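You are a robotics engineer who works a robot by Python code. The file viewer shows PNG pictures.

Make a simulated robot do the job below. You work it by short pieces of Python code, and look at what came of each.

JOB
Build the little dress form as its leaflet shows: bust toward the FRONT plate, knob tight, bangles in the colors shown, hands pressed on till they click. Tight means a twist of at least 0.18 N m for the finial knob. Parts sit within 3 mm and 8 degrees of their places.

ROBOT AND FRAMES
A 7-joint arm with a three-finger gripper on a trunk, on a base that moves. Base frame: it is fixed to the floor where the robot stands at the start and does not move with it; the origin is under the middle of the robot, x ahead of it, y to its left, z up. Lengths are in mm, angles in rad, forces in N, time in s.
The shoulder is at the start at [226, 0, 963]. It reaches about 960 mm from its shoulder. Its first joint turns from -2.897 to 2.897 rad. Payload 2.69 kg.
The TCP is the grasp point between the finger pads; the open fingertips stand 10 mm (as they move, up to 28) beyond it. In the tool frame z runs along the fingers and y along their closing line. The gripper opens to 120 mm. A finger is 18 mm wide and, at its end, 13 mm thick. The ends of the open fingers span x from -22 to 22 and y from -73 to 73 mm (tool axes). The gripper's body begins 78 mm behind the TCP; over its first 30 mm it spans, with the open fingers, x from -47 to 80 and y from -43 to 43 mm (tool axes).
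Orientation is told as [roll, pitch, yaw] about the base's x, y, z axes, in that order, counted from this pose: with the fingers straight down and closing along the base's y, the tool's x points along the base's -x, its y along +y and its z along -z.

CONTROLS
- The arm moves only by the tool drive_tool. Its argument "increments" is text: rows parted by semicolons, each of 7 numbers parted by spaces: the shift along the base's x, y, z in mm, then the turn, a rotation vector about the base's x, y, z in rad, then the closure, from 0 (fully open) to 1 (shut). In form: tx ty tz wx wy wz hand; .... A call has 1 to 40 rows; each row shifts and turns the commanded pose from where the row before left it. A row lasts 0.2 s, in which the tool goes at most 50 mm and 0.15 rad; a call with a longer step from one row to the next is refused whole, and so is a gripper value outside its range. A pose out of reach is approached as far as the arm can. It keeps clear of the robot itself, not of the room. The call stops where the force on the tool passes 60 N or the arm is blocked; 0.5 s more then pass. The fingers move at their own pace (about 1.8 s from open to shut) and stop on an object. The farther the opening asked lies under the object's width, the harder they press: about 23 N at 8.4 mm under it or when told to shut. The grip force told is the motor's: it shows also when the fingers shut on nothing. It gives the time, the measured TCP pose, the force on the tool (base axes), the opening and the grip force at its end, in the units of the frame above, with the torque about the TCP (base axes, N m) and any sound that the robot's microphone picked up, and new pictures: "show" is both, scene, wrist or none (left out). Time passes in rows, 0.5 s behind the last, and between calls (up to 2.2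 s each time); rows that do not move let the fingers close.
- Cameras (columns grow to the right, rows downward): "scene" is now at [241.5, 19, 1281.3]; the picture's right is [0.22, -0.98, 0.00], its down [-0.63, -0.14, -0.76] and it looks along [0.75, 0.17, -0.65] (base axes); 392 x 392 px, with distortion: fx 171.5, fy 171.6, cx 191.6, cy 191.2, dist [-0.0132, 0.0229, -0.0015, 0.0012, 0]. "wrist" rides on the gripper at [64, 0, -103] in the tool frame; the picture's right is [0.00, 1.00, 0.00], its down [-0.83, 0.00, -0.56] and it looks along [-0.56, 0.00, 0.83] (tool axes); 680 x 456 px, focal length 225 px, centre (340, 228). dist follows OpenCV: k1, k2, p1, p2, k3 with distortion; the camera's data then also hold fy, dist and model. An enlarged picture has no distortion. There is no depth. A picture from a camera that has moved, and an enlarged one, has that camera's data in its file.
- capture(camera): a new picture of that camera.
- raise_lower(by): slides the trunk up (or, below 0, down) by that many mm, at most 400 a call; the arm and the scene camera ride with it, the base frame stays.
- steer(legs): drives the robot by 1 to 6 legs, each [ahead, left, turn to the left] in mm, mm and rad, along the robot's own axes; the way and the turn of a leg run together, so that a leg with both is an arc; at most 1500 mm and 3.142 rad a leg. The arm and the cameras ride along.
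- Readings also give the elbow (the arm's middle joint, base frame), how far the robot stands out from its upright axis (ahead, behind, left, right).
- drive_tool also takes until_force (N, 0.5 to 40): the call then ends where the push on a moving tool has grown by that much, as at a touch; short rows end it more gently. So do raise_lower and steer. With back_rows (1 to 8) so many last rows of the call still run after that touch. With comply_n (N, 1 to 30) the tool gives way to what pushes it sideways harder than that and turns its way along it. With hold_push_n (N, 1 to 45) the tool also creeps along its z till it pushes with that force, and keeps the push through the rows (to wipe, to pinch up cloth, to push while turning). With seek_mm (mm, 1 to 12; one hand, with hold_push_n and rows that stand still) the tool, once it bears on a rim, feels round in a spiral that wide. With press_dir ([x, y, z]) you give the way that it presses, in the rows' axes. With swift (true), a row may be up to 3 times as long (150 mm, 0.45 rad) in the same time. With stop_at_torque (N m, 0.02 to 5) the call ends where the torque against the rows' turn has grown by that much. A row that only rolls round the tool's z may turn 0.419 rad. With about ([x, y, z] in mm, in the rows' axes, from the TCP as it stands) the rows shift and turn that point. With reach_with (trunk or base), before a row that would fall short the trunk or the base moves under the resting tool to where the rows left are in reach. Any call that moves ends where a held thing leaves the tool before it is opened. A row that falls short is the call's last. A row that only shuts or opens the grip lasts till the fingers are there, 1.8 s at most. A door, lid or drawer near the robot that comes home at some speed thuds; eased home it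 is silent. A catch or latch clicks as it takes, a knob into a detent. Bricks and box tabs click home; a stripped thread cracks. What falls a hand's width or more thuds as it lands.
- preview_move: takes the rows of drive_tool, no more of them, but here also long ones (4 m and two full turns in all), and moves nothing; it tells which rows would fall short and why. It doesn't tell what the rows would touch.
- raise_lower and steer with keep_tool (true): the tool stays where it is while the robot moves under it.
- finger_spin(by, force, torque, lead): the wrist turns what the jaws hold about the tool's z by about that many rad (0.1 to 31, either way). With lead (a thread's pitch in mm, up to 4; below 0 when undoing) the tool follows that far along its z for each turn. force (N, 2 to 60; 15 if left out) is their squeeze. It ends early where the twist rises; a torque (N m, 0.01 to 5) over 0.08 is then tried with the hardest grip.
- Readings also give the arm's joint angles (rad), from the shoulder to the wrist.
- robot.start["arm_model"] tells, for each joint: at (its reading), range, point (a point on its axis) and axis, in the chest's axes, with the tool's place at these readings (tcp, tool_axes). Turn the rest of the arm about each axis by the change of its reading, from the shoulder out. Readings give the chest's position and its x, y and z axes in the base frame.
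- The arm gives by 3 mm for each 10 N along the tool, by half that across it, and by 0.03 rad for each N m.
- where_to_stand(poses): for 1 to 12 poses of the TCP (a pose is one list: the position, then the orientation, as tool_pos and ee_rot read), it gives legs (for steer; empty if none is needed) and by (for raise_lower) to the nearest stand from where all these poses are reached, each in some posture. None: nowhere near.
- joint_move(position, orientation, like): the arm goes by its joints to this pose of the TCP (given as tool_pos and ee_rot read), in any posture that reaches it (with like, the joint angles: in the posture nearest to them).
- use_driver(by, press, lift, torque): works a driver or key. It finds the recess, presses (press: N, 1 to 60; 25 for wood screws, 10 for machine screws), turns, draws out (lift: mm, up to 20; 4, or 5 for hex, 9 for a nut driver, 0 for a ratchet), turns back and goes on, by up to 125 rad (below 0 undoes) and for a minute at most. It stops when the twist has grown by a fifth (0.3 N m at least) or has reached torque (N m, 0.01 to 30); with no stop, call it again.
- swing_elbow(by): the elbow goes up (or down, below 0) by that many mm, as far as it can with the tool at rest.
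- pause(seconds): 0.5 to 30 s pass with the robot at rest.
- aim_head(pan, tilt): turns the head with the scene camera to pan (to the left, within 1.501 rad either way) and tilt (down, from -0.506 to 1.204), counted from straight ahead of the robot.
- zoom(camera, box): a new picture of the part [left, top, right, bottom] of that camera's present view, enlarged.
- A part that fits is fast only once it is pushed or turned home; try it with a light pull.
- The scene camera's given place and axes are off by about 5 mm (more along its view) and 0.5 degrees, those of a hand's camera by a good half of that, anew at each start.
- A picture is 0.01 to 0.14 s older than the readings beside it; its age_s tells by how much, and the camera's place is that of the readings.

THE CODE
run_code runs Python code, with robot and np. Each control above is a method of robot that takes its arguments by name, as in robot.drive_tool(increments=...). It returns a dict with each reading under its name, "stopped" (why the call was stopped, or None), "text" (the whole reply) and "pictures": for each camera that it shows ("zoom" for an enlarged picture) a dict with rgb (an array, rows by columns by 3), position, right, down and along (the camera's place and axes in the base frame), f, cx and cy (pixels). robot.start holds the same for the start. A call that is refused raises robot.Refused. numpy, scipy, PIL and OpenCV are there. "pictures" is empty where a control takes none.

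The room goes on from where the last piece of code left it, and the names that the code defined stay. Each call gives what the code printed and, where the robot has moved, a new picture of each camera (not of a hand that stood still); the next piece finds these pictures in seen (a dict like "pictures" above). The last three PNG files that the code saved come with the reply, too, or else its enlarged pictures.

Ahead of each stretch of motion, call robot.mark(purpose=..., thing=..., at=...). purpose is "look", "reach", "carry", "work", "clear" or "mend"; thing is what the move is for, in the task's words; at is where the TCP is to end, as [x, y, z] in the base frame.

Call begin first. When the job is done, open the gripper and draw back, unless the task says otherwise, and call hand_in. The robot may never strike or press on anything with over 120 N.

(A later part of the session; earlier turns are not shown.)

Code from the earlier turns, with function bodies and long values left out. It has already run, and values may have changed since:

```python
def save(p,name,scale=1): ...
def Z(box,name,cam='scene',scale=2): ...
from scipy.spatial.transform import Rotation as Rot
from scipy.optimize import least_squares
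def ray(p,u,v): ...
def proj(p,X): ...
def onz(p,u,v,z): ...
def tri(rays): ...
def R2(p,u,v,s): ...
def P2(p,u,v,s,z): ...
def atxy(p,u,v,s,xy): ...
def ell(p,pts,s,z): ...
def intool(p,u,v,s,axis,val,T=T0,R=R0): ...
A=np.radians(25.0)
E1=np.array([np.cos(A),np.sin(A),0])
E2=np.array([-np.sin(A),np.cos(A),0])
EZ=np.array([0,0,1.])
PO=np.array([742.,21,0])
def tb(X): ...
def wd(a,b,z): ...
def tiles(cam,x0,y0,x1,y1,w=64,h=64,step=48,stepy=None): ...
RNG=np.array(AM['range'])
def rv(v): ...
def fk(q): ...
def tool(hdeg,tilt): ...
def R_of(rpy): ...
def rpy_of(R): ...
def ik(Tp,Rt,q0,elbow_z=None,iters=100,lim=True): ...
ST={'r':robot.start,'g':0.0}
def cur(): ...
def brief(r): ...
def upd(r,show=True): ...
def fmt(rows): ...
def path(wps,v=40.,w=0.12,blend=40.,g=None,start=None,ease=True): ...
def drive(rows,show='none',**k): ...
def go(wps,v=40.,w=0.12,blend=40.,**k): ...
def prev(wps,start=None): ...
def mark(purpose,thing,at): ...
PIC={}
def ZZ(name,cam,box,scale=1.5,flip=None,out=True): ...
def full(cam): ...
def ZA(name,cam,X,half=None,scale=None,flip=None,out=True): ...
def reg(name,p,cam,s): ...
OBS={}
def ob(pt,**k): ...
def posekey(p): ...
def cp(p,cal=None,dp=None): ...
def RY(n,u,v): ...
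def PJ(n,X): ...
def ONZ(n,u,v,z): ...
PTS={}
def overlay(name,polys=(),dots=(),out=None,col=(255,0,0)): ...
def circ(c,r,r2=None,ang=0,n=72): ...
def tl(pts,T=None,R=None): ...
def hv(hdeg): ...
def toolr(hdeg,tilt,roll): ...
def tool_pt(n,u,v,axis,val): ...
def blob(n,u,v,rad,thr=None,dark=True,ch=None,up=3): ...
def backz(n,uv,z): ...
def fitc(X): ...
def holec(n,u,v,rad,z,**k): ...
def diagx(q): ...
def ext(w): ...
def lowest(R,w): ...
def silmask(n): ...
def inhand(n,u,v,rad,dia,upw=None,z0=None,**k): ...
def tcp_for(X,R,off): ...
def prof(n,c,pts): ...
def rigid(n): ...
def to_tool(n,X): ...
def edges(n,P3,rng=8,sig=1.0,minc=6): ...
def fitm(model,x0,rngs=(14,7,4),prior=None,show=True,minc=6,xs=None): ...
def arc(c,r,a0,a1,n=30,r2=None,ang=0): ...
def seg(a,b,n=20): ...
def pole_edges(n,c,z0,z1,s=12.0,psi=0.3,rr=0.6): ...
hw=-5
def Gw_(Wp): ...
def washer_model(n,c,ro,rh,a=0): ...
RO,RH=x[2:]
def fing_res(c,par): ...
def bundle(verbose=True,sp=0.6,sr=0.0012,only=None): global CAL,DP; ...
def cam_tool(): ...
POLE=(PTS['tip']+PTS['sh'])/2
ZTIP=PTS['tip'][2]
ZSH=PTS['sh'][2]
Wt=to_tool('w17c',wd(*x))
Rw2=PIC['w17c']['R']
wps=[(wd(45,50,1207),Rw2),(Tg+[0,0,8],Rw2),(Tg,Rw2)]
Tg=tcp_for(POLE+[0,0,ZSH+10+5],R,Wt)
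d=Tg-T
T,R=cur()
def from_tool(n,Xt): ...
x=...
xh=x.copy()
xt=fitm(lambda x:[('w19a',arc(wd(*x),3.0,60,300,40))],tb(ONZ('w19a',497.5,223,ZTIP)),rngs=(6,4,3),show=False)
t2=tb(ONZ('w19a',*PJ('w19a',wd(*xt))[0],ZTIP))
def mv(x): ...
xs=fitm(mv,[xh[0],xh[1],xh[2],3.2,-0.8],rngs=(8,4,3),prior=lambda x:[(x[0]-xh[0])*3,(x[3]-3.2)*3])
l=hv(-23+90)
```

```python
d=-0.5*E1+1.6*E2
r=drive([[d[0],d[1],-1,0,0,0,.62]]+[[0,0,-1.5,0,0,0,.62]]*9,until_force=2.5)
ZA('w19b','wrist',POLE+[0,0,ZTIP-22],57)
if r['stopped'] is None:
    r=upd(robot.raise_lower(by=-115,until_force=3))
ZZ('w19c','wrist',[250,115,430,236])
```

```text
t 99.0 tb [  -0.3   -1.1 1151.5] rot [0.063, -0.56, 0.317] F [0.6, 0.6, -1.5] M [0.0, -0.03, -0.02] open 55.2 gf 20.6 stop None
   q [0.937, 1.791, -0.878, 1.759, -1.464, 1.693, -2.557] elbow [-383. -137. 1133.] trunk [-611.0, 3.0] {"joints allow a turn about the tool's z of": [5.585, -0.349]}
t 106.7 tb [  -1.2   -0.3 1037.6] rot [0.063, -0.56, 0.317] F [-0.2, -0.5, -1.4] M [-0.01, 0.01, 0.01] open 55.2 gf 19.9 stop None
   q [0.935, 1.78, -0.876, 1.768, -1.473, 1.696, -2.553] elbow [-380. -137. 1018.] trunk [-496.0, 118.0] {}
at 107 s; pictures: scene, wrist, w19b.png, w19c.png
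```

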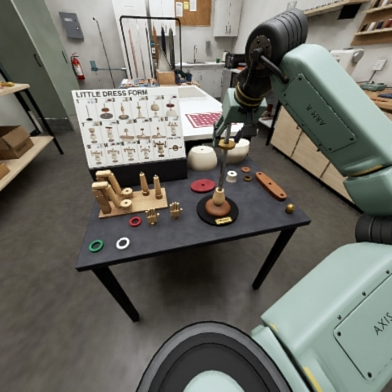

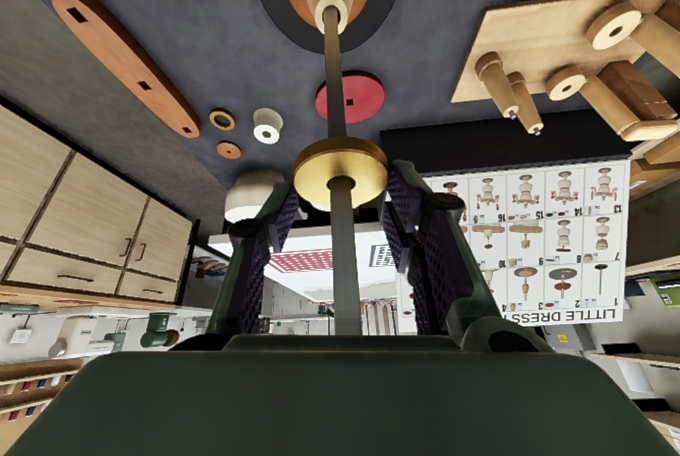

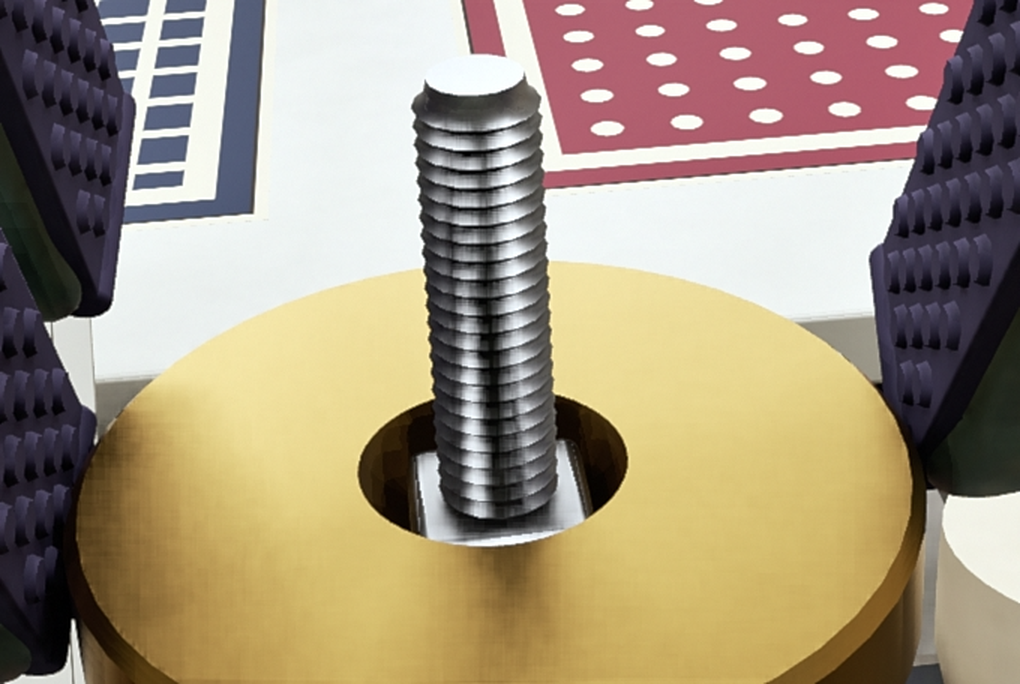

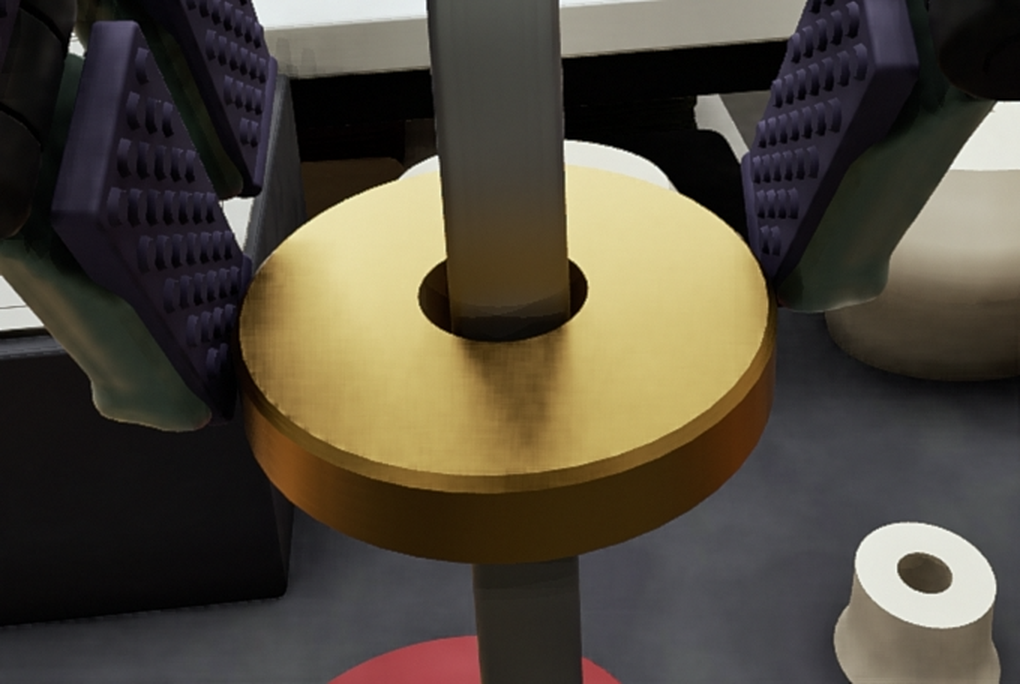

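```python
r=upd(robot.raise_lower(by=-(ST['r']['tool_pos'][2]-871)))
r=drive([[0,0,-3,0,0,0,.62]]*5,until_force=2.5)
ZZ('w20a','wrist',[250,90,430,211])
mark('clear','brass washer (step 4)',cur()[0]-hv(-5)*90+[0,0,50])
r=drive([[0,0,0,0,0,0,.40]])
ZZ('w20b','wrist',[250,90,430,211])
```

```text
t 109.3 tb [ -1.4  -0.1 870.9] rot [0.062, -0.559, 0.318] F [-0.1, 0.3, -2.1] M [0.02, -0.01, -0.01] open 55.2 gf 20.1 stop None
   q [0.932, 1.782, -0.874, 1.763, -1.473, 1.7, -2.555] elbow [-380. -136.  850.] trunk [-329.0, 284.0] {}
t 110.7 tb [ -1.2   0.5 864.1] rot [0.063, -0.559, 0.318] F [0.1, 0.9, -1.7] M [0.04, -0.01, 0.0] open 55.2 gf 20.6 stop stopped in row 4: the force on the tool changed by as much as was asked; the commanded pose now lies on the row's line, as far along as the tool got
   q [0.939, 1.77, -0.881, 1.782, -1.478, 1.691, -2.55] elbow [-382. -136.  847.] trunk [-330.0, 283.0] {"joints allow a turn about the tool's z of": [5.585, -0.349], 'stopped in row 4': "the force on the tool changed by as much as was asked; the commanded pose now lies on the row's line, as far along as the tool got"}
t 111.2 tb [ -1.2   0.5 864.3] rot [0.063, -0.559, 0.318] F [-1.0, 0.5, 0.7] M [0.0, -0.01, -0.01] open 71.7 gf 0.1 stop None
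   q [0.939, 1.77, -0.881, 1.78, -1.478, 1.691, -2.55] elbow [-382. -136.  847.] trunk [-330.0, 283.0] {'mean force': [-0.14, -0.13, -0.26], "joints allow a turn about the tool's z of": [5.585, -0.349]}
at 111 s; pictures: scene, wrist, w20a.png, w20b.png
```

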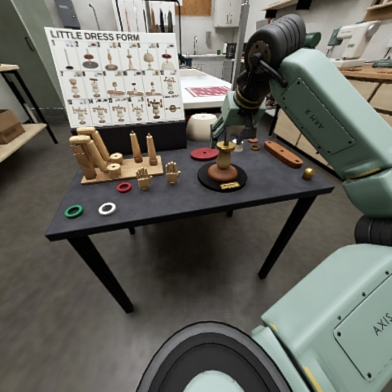

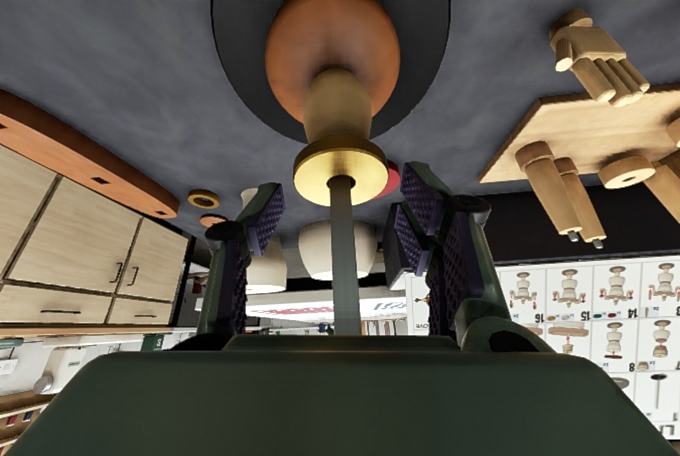

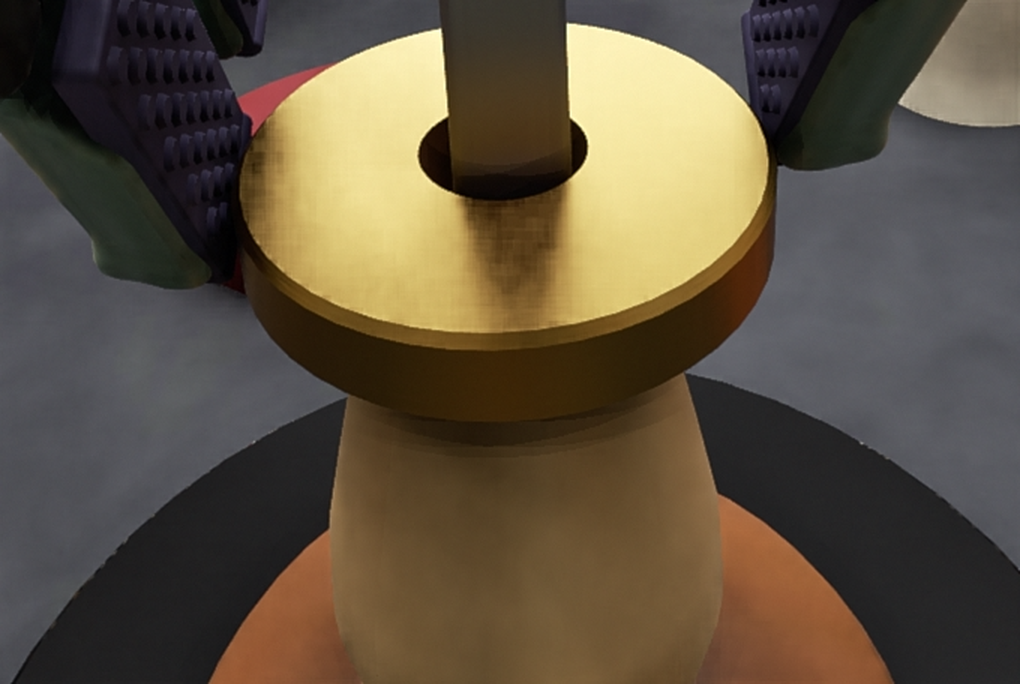

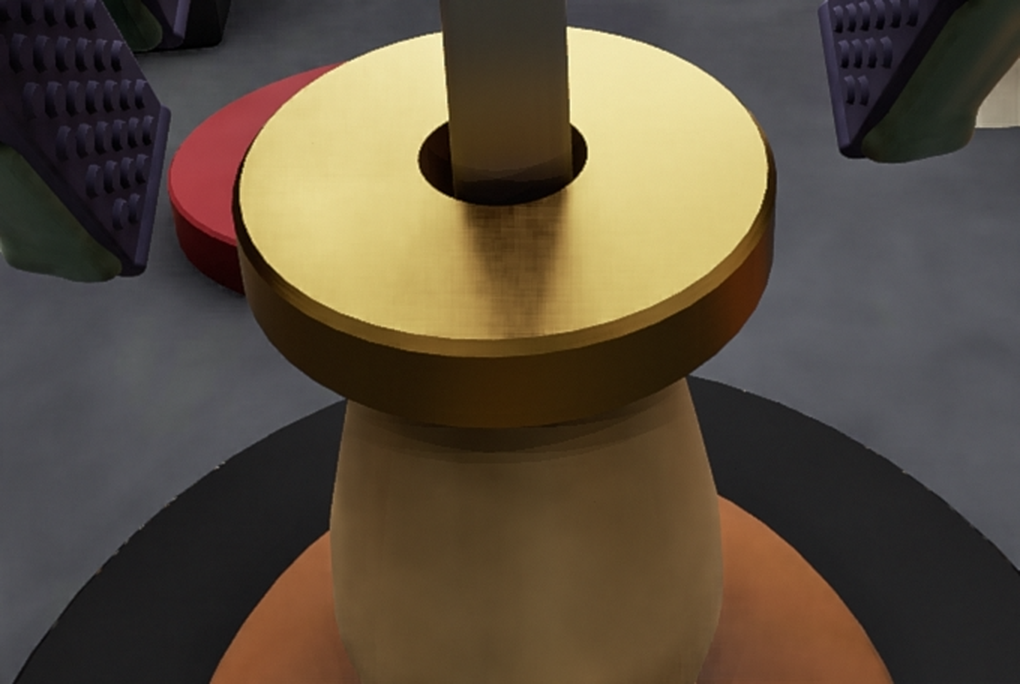

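```python
Hp=PTS['hips']; Bp=PTS['bust']
def topm(x,pics,z): return [(n,circ(wd(x[0],x[1],z),x[2],x[3],x[4],n=60)) for n in pics]
xh=fitm(lambda x:topm(x,['sf','w12b'],Hp[2]),[*tb(Hp)[:2],43,58,-7],rngs=(12,6,3),show=False)
xb=fitm(lambda x:topm(x,['sf','w11b','w12a'],Bp[2]),[*tb(Bp)[:2],54,76,-2],rngs=(12,6,3),show=False)
def support(n,c,pts,ang):
    "for silhouette points: height, direction of the normal (deg from the part's minor axis) and distance from the axis"
    out=[]
    for u,v in pts:
        o,d=RY(n,u,v); t=np.dot(c[:2]-o[:2],d[:2])/np.dot(d[:2],d[:2]); X=o+t*d; q=tb(X)-tb(c)
        out.append((round(float(X[2]),0),round(float(np.degrees(np.arctan2(q[1],q[0]))-ang),0),round(float(np.hypot(q[0],q[1])),1)))
    return out
print('hips R w1b',support('w1b',Hp,[(362,161),(400,205),(437,265),(462,330),(468,380),(464,408)],xh[4]))
print('hips R w11b',support('w11b',Hp,[(408,303),(430,350),(447,410),(455,470),(450,530),(435,580)],xh[4]))
print('hips w16c',support('w16c',Hp,[(72,307),(50,340),(34,380),(420,315),(442,380),(454,450),(450,520)],xh[4]))
print('bust w11b',support('w11b',Bp,[(455,172),(440,220),(428,280),(430,340),(932,225),(934,310),(928,365),(895,398),(835,438),(790,480)],xb[4]))
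print('bust w16c',support('w16c',Bp,[(504,236),(488,300),(479,370),(484,420),(490,500),(975,221),(969,300),(958,355),(910,400),(850,452),(805,510)],xb[4]))
print('bust w1b',support('w1b',Bp,[(514,102),(518,160),(530,220),(555,280),(580,340),(881,88),(883,150),(880,205),(862,255),(840,335)],xb[4]))
```

```text
fit [355.45 -31.02  43.28  58.2   -8.05] sd [0.12 0.09 0.16 0.11 0.4 ] med res 0.52 n 119
fit [ 366.44 -226.21   54.74   76.48   -1.25] sd [0.09 0.1  0.12 0.12 0.26] med res 0.3 n 173
hips R w1b [(820.0, -83.0, 57.6), (803.0, -84.0, 68.9), (778.0, -85.0, 79.4), (750.0, -86.0, 85.5), (728.0, -85.0, 85.1), (715.0, -85.0, 81.8)]
hips R w11b [(828.0, -130.0, 52.1), (814.0, -131.0, 60.5), (796.0, -132.0, 68.4), (777.0, -132.0, 74.1), (757.0, -132.0, 76.8), (738.0, -132.0, 76.4)]
hips w16c [(819.0, 80.0, 57.9), (807.0, 81.0, 65.5), (792.0, 82.0, 71.0), (816.0, -117.0, 59.1), (795.0, -118.0, 69.3), (772.0, -120.0, 77.1), (747.0, -120.0, 80.5)]
bust w11b [(826.0, 43.0, 64.8), (806.0, 43.0, 65.7), (781.0, 43.0, 64.8), (757.0, 42.0, 59.6), (842.0, -146.0, 62.5), (813.0, -147.0, 69.5), (794.0, -147.0, 72.4), (780.0, -147.0, 67.6), (760.0, -146.0, 56.9), (740.0, -146.0, 49.6)]
bust w16c [(833.0, 53.0, 69.6), (807.0, 54.0, 70.2), (778.0, 53.0, 67.8), (756.0, 53.0, 61.7), (720.0, 52.0, 52.4), (835.0, -141.0, 63.9), (811.0, -142.0, 69.9), (793.0, -142.0, 72.6), (776.0, -141.0, 65.7), (756.0, -140.0, 56.0), (732.0, -140.0, 50.1)]
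bust w1b [(834.0, 84.0, 76.1), (811.0, 85.0, 77.1), (785.0, 84.0, 75.0), (758.0, 84.0, 67.2), (729.0, 83.0, 59.0), (837.0, -110.0, 74.8), (812.0, -111.0, 76.2), (788.0, -110.0, 75.4), (766.0, -110.0, 67.9), (728.0, -109.0, 58.4)]
at 111 s; pictures: none, as the robot has not moved
```

```python
def toolc(phi,tilt,roll=0):
    "camera on top; phi: lean direction; roll>0: single finger side dips"
    h=hv(phi); t=np.radians(tilt); z=np.sin(t)*h-np.cos(t)*EZ; x=np.cos(t)*h+np.sin(t)*EZ
    return rv(-h*np.radians(roll))@np.stack([x,np.cross(z,x),z],1)
print(toolc(90,47,5)@[0,-50,0])
def segd(a,b,p):
    a,b,p=[np.array(v[:2]) for v in (a,b,p)]; t=np.clip(np.dot(p-a,b-a)/np.dot(b-a,b-a),0,1); return np.linalg.norm(a+t*(b-a)-p)
def scan(sh,head,poses,q0=None,verbose=True):
    Rb=rv(EZ*(A+np.radians(head))); out=[]; q=np.array([0.8,1.9,-1.1,1.6,-1.4,1.5,-0.6]) if q0 is None else q0
    for nm,T,R,zs in poses:
        ch=wd(sh[0],sh[1],zs)-Rb@[100,0,0]
        Tp=Rb.T@(T-ch); Rt=Rb.T@R
        def res(qq):
            p,RR,pts,ax=fk(qq); m=np.minimum(qq-RNG[:,0],RNG[:,1]-qq)
            return np.r_[(p-Tp)/2,Rot.from_matrix(RR@Rt.T).as_rotvec()*100,np.maximum(0,0.45-m)*2,(qq-q)*0.03]
        s=least_squares(res,np.clip(q,RNG[:,0]+1e-3,RNG[:,1]-1e-3),bounds=(RNG[:,0],RNG[:,1]),max_nfev=60); qq=s.x
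        p,RR,pts,ax=fk(qq); W=pts@Rb.T+ch; m=np.minimum(qq-RNG[:,0],RNG[:,1]-qq)
        if verbose: print(' ',nm,'err %.1f'%np.linalg.norm(p-Tp),'margin %.2f j%d'%(m.min(),m.argmin()+1),qq.round(2),'elbow',tb(W[3]).round(0),'pole dist %.0f'%min(segd(W[3],W[5],POLE),segd(W[1],W[3],POLE)))
        q=qq
PB=[('H1',wd(356,-31,802),toolc(82,47,5),850),('H2',wd(3,0,1250),toolc(90,47,5),1037),('H3',wd(3,0,1200),toolc(90,47,5),1037),('W1',wd(163,10,750),toolc(92,43,4),800),
('B1',wd(367,-226,840),toolc(89,47),850),('B2',wd(3,0,1288),toolc(90,47),1037),('B2h',wd(3,-10,1200),toolc(90,75),1037),('bar',wd(91,-292,750),toolc(3,15),850),('bar2',wd(3,0,1195),toolc(90,15),1037),
('cap',wd(254,-253,748),toolc(30,10),850),('knob',wd(-70,-283,752),toolc(30,0),850),('knob2',wd(3,0,1193),toolc(60,0),1037)]
for sh,hd in (((-270,-130),15),((-250,-220),25)):
    print(sh,hd); scan(sh,hd,PB)
```

```text
[-45.143 -21.051  -4.358]
(-270, -130) 15
  H1 err 0.0 margin 0.61 j6 [ 0.98  1.43 -1.08  1.37 -1.27  1.4  -0.84] elbow [  20. -343.  816.] pole dist 266
  H2 err 0.0 margin 0.43 j2 [ 1.17  1.74 -0.49  1.97 -0.79  1.57 -0.09] elbow [ -43. -396. 1128.] pole dist 172
  H3 err 0.0 margin 0.45 j4 [ 1.2   1.63 -0.54  2.11 -0.83  1.53 -0.09] elbow [ -45. -409. 1089.] pole dist 172
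  W1 err 0.0 margin 0.53 j6 [ 1.17  1.31 -1.04  2.02 -1.26  1.47 -0.52] elbow [ -30. -390.  724.] pole dist 215
  B1 err 0.0 margin 0.28 j6 [ 1.    1.81 -1.59  0.65 -0.58  1.73 -1.48] elbow [  14. -339.  933.] pole dist 266
  B2 err 0.0 margin 0.35 j2 [ 1.13  1.82 -0.48  1.83 -0.72  1.63 -0.05] elbow [ -37. -380. 1156.] pole dist 171
  B2h err 0.0 margin 0.30 j4 [ 1.36  1.32 -0.62  2.27 -0.75  1.16 -0.21] elbow [ -90. -438.  974.] pole dist 237
  bar err 0.0 margin 0.29 j4 [ 1.92  1.7  -1.24  2.28 -1.4   1.52  0.61] elbow [-268. -487.  907.] pole dist 296
  bar2 err 0.0 margin 0.15 j2 [ 1.12  2.01 -0.71  1.9  -0.73  1.85 -0.08] elbow [ -48. -353. 1215.] pole dist 60
  cap err 0.0 margin 0.44 j2 [ 1.42  1.72 -1.37  1.71 -1.4   1.57  0.06] elbow [ -95. -440.  912.] pole dist 301
  knob err 0.0 margin 0.04 j4 [ 2.25  1.8  -1.11  2.52 -1.07  1.64  0.08] elbow [-383. -460.  945.] pole dist 292
  knob2 err 0.0 margin 0.00 j6 [ 1.03  2.14 -0.81  1.83 -0.73  2.01  0.45] elbow [ -44. -313. 1252.] pole dist 0
(-250, -220) 25
  H1 err 0.0 margin 0.68 j6 [ 1.05  1.41 -1.08  1.48 -1.37  1.32 -0.65] elbow [  60. -401.  808.] pole dist 317
  H2 err 0.0 margin 0.40 j2 [ 1.03  1.76 -0.48  2.01 -1.01  1.58  0.18] elbow [  48. -400. 1136.] pole dist 172
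  H3 err 0.0 margin 0.42 j4 [ 1.06  1.65 -0.52  2.15 -1.05  1.54  0.19] elbow [  50. -413. 1097.] pole dist 172
  W1 err 0.0 margin 0.50 j4 [ 1.13  1.27 -1.01  2.06 -1.42  1.47 -0.31] elbow [  38. -420.  710.] pole dist 215
  B1 err 0.0 margin 0.45 j6 [ 1.25  1.7  -1.33  1.06 -0.8   1.56 -1.18] elbow [  20. -455.  904.] pole dist 332
  B2 err 0.0 margin 0.33 j2 [ 1.    1.83 -0.46  1.87 -0.94  1.62  0.2 ] elbow [  46. -387. 1161.] pole dist 171
  B2h err 0.0 margin 0.20 j4 [ 1.22  1.31 -0.56  2.36 -1.1   1.13  0.13] elbow [  15. -458.  975.] pole dist 237
  bar err 0.0 margin 0.14 j4 [ 1.94  1.71 -1.18  2.43 -1.39  1.56  0.92] elbow [-194. -572.  912.] pole dist 296
  bar2 err 0.0 margin 0.14 j2 [ 0.97  2.03 -0.75  1.86 -0.84  1.84  0.16] elbow [  31. -359. 1219.] pole dist 60
  cap err 0.0 margin 0.44 j2 [ 1.49  1.73 -1.35  1.85 -1.41  1.57  0.3 ] elbow [ -45. -512.  913.] pole dist 335
  knob err 19.8 margin 0.00 j4 [ 2.16  1.82 -1.04  2.57 -0.91  1.66  0.42] elbow [-271. -566.  955.] pole dist 297
  knob2 err 0.0 margin 0.00 j6 [ 0.87  2.15 -0.88  1.75 -0.79  2.01  0.67] elbow [  23. -316. 1254.] pole dist 0
at 111 s; pictures: none, as the robot has not moved
```

```python
T,R=cur(); P1=T-hv(-5)*95+[0,0,25]
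Rride=toolc(82-40,40,5)
r=go([(P1,None,0.3)],v=30)
r=upd(robot.raise_lower(by=140))
wps=[(wd(-150,-70,1010),None,0.2),(wd(-200,-190,960),Rride,0.0)]
prev(wps)
rows=path([(wd(-200,-190,960),Rride,0.0)],v=40,w=0.14); print(len(rows),np.abs(np.linalg.norm(np.array(rows)[:,3:6],axis=1)).max())
```

```text
t 113.0 tb [-94.5   7.1 888.1] rot [0.057, -0.564, 0.313] F [0.0, 0.8, -0.4] M [-0.02, -0.02, 0.0] open 86.3 gf 0.0 stop None
   q [1.145, 1.798, -0.742, 1.957, -1.299, 1.728, -2.494] elbow [-455. -148.  860.] trunk [-330.0, 283.0] {"joints allow a turn about the tool's z of": [2.094, -0.524]}
t 115.3 tb [ -93.8    7.5 1028.8] rot [0.059, -0.562, 0.313] F [-0.8, -0.1, -0.2] M [0.03, -0.04, 0.0] open 83.6 gf 0.0 stop None
   q [1.143, 1.799, -0.742, 1.955, -1.297, 1.728, -2.492] elbow [-458. -145. 1000.] trunk [-470.0, 143.0] {}
every row is in reach
20 0.13427031802327902
at 115 s; pictures: scene, wrist
```

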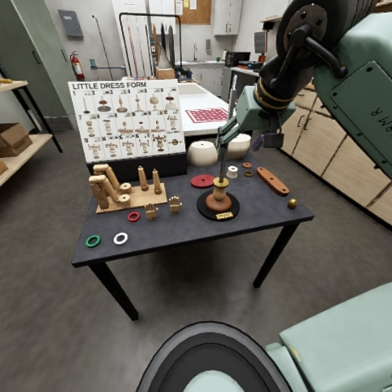

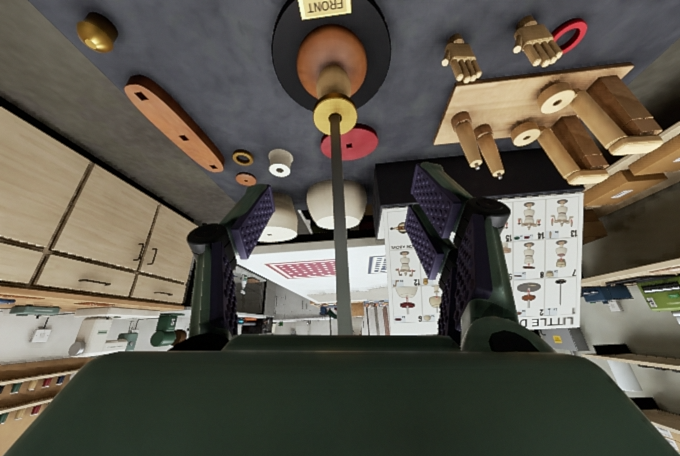

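```python
mark('reach','hips (step 5)',wd(356,-31,802))
r=drive(rows)
def leg_to(a,b,head):
    x,y,h=ST['r']['robot x, y, heading']; tgt=wd(a,b,0); dth=A+np.radians(head)-h
    d=rv(-EZ*h)@(tgt-[x,y,0])
    # way and turn run together: an arc with constant velocity in the robot's axes
    if abs(dth)>1e-6:
        Vm=np.array([[np.sin(dth),-(1-np.cos(dth))],[1-np.cos(dth),np.sin(dth)]])/dth; v=np.linalg.solve(Vm,d[:2])
    else: v=d[:2]
    return [float(v[0]),float(v[1]),float(dth)],d[:2]
lg,d=leg_to(-497,-190,15); print(lg,d)
T,R=cur(); x0,y0,h0=ST['r']['robot x, y, heading']
for f in (0.25,0.5,0.75,1):
    th=lg[2]*f; Vm=np.array([[np.sin(th),-(1-np.cos(th))],[1-np.cos(th),np.sin(th)]])/lg[2]; b=np.r_[Vm@lg[:2],0]
    print(f,'base',tb(b).round(0),'tcp',tb(b+rv(EZ*th)@T).round(0),'elbow',tb(b+rv(EZ*th)@np.array(ST['r']['elbow'])).round(0))
```

```text
t 119.8 tb [-198.8 -191.9  961.4] rot [0.116, 0.697, -1.896] F [0.1, -0.6, 0.0] M [0.02, 0.01, 0.02] open 119.7 gf 0.0 stop None
   q [1.569, 1.695, -1.045, 1.562, -0.853, 1.648, -0.958] elbow [-599. -137.  956.] trunk [-470.0, 143.0] {"joints allow a turn about the tool's z of": [1.396, -2.269]}
[230.17818663448222, -475.7635010428477, 0.7001317007977318] [ 371.684 -360.497]
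0.25 base [-668.  163.    0.] tcp [-108. -232.  961.] elbow [-511. -248.  956.]
0.5 base [-632.   36.    0.] tcp [ -12. -255.  961.] elbow [-406. -341.  956.]
0.75 base [-574.  -82.    0.] tcp [  87. -261.  961.] elbow [-286. -415.  956.]
1 base [-497. -189.    0.] tcp [ 186. -250.  961.] elbow [-155. -466.  956.]
at 120 s; pictures: scene, wrist
```

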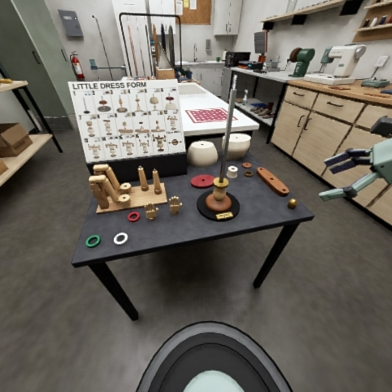

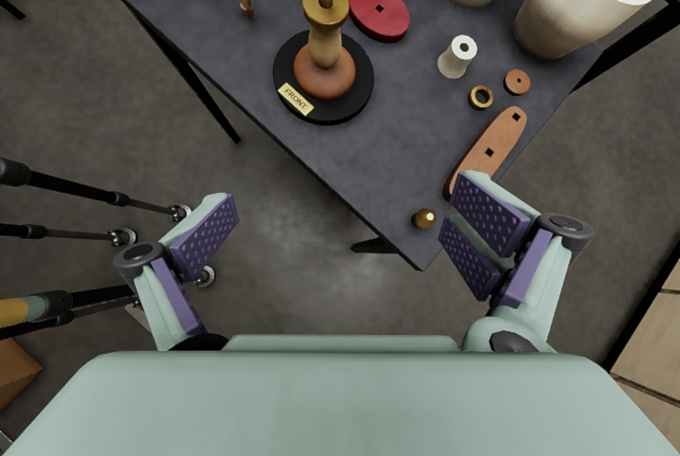

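```python
p=seen['wrist']
for uv in [(180,213),(122,238),(205,276),(355,247),(238,141),(613,376),(40,370)]: 
    X=onz(p,*uv,20); print(uv,X.round(0),tb(X).round(0))
ZZ('w21a','wrist',[0,130,300,420],flip=False); ZZ('w21b','wrist',[400,20,560,240],flip=False)
```

```text
(180, 213) [120. 156.  20.] [-506.  385.   20.]
(122, 238) [-135.  139.   20.] [-745.  477.   20.]
(205, 276) [ 127. -150.   20.] [-629.  105.   20.]
(355, 247) [ 794. -289.   20.] [ -84. -303.   20.]
(238, 141) [472. 389.  20.] [-89. 448.  20.]
(613, 376) [ 1737. -1370.    20.] [  314. -1681.    20.]
(40, 370) [-569. -252.   20.] [-1303.   306.    20.]
at 120 s; pictures: w21a.png, w21b.png
```

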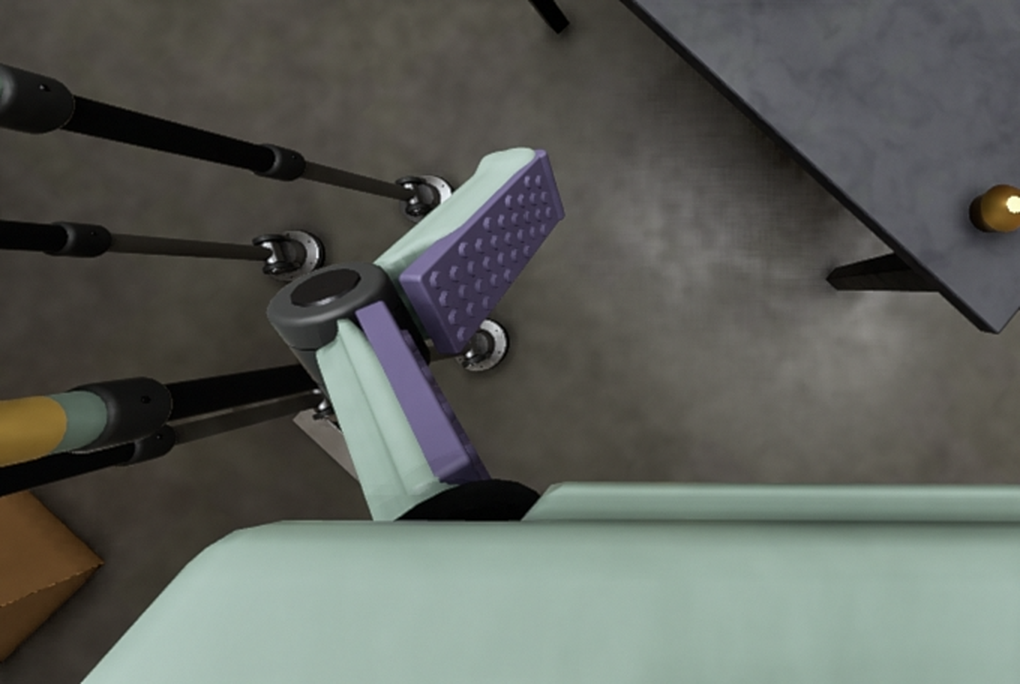

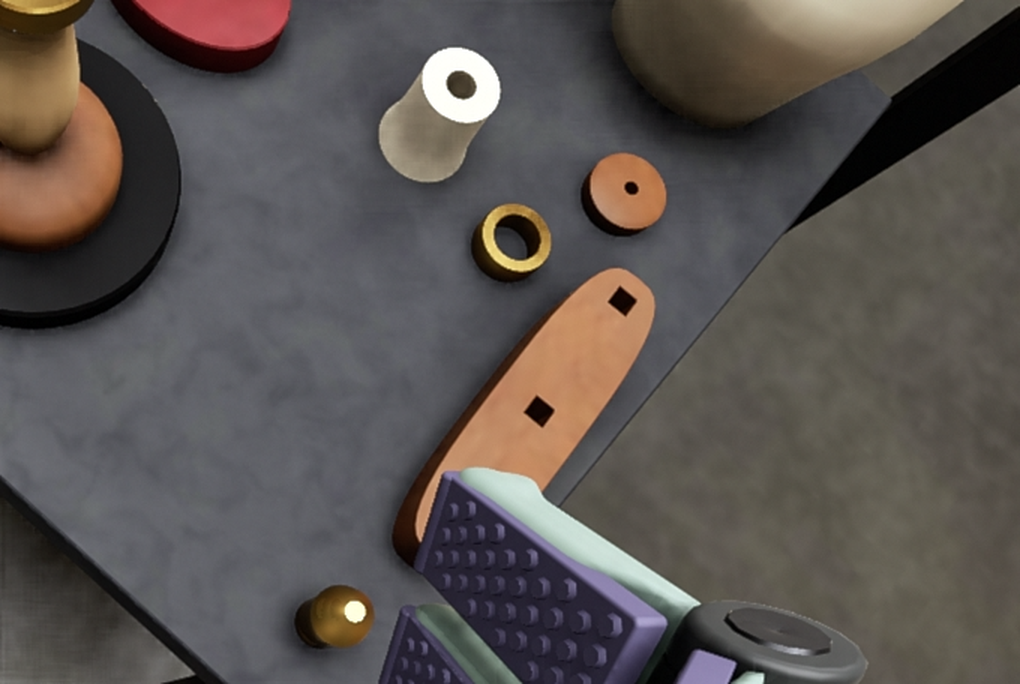

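```python
ob('neck',w21b=(461,84)); ob('cap',w21b=(631.5,188)); ob('gold',w21b=(516,237)); ob('barF',w21b=(622,300.5)); ob('barM',w21b=(539,411)); ob('knob',w21b=(355,611))
r=upd(robot.steer(legs=[lg])); x,y,h=r['robot x, y, heading']; print(tb([x,y,0]),np.degrees(h-A))
```

```text
t 124.1 tb [ 178.5 -254.5  960. ] rot [0.118, 0.696, -1.193] F [-0.4, 0.5, -0.2] M [0.0, 0.03, 0.02] open 119.7 gf 0.0 stop None
   q [1.569, 1.695, -1.045, 1.562, -0.853, 1.648, -0.96] elbow [-162. -466.  959.] trunk [-471.0, 142.0] {}
[-505.097 -194.676    0.   ] 15.04974987964454
at 124 s; pictures: scene, wrist
```

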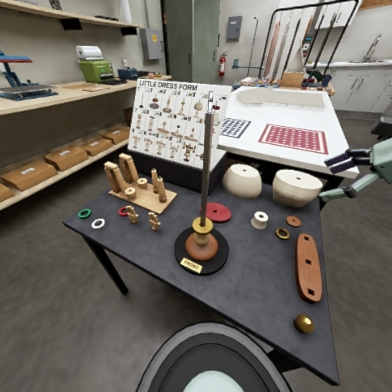

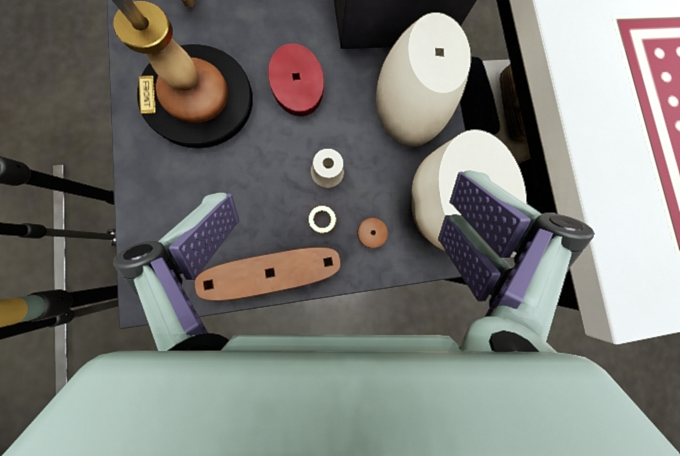

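```python
ZZ('w22a','wrist',[255,5,585,226],flip=False); ZZ('w22b','wrist',[185,135,415,310],flip=False); ZA('s8a','scene',wd(360,-130,790),55)
for n in ('w22a','w22b','s8a'): overlay(n,[],[PTS[k] for k in ('hips','bust','neck','cap','gold','waist','barF','barM','barN')])
p=seen['wrist']; print([tb(onz(p,*uv,858)).round(0) for uv in [(515,30),(540,140),(612,343),(680,330)]])
```

```text
[array([432., -37., 858.]), array([ 431., -176.,  858.]), array([ 460., -405.,  858.]), array([ 547., -406.,  858.])]
at 124 s; pictures: w22a.png, w22b.png, s8a.png
```

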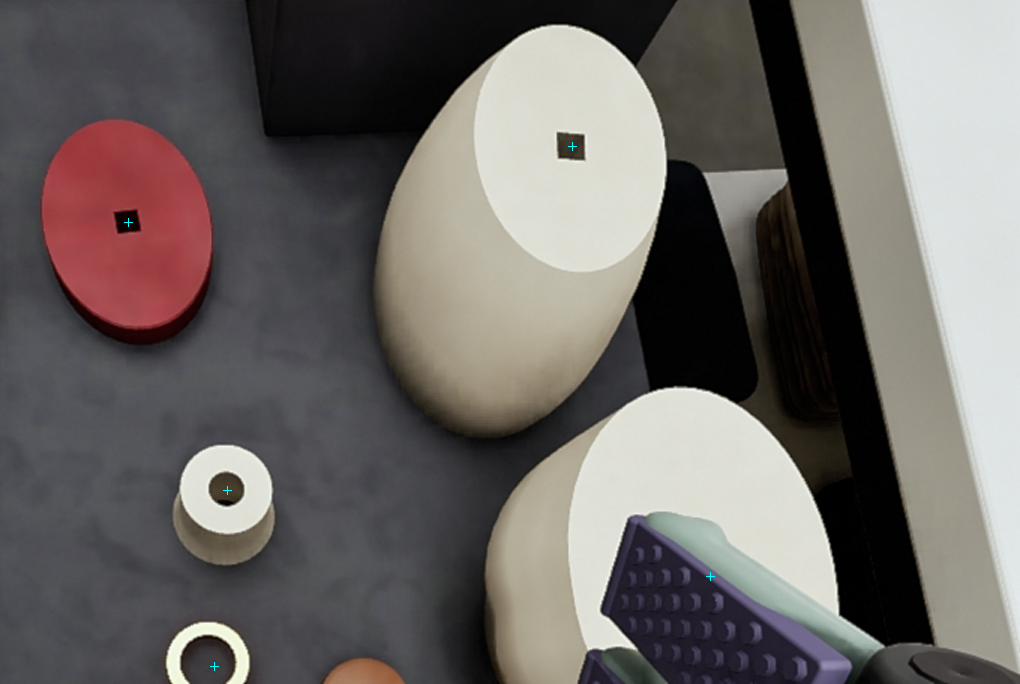

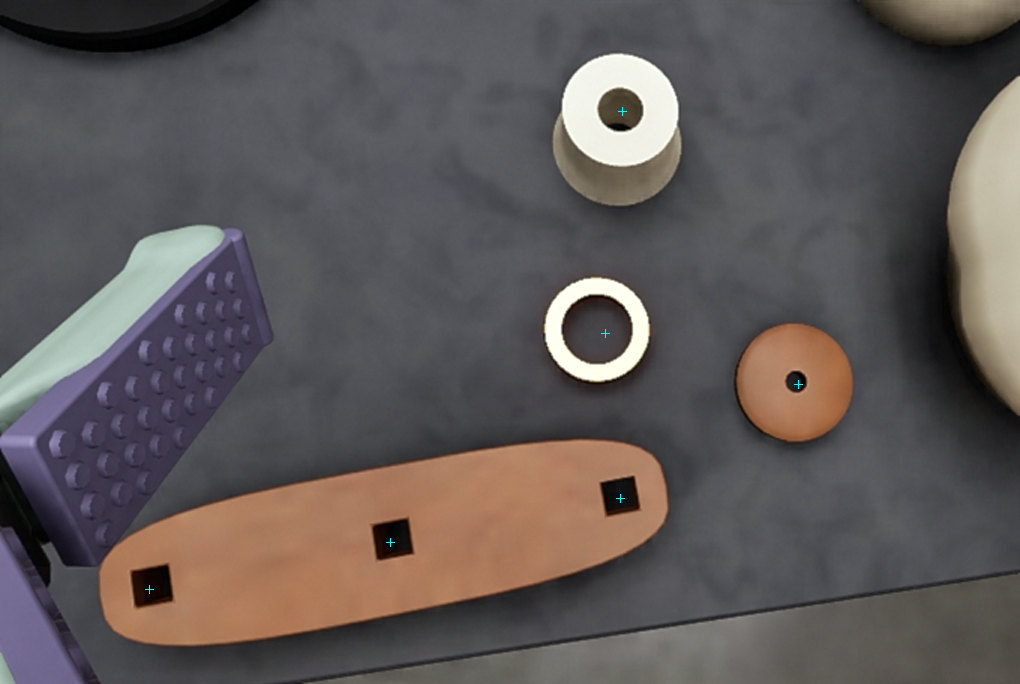

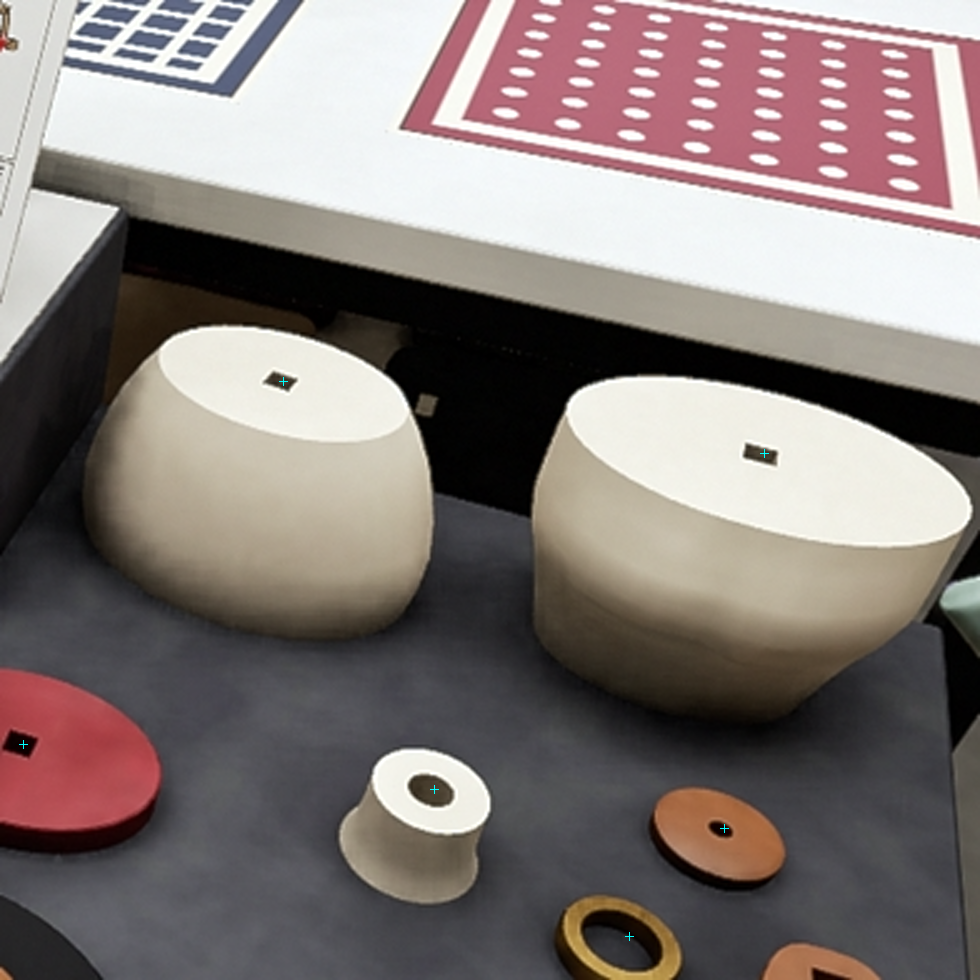

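```python
OBS['gold']={k:v for k,v in OBS['gold'].items() if k in ('w21b',)}; ob('gold',w22b=(597,329.5))
ob('neck',w22b=(620.5,109),s8a=(430.5,790)); ob('cap',w22b=(796,381),s8a=(720.5,829)); ob('barF',w22b=(620,496)); ob('barM',w22b=(392.5,539)); ob('barN',w22b=(152.5,586)); ob('hips',w22a=(571,146),s8a=(280.5,381)); ob('bust',s8a=(760.5,454)); ob('waist',w22a=(127.5,221.5),s8a=(21,744))
ob('mat3',s8a=(505,113)); 
ZA('s8b','scene',POLE+[0,0,1140]); ZA('s8c','scene',wd(-30,0,740),36)
ZA('w22c','wrist',PTS['hips'],57,flip=False)
print([tb(ONZ('w22a',*uv,859)).round(0) for uv in [(865,0),(1020,440)]])
```

```text
[array([459., -11., 859.]), array([ 479., -193.,  859.])]
at 124 s; pictures: s8b.png, s8c.png, w22c.png
```

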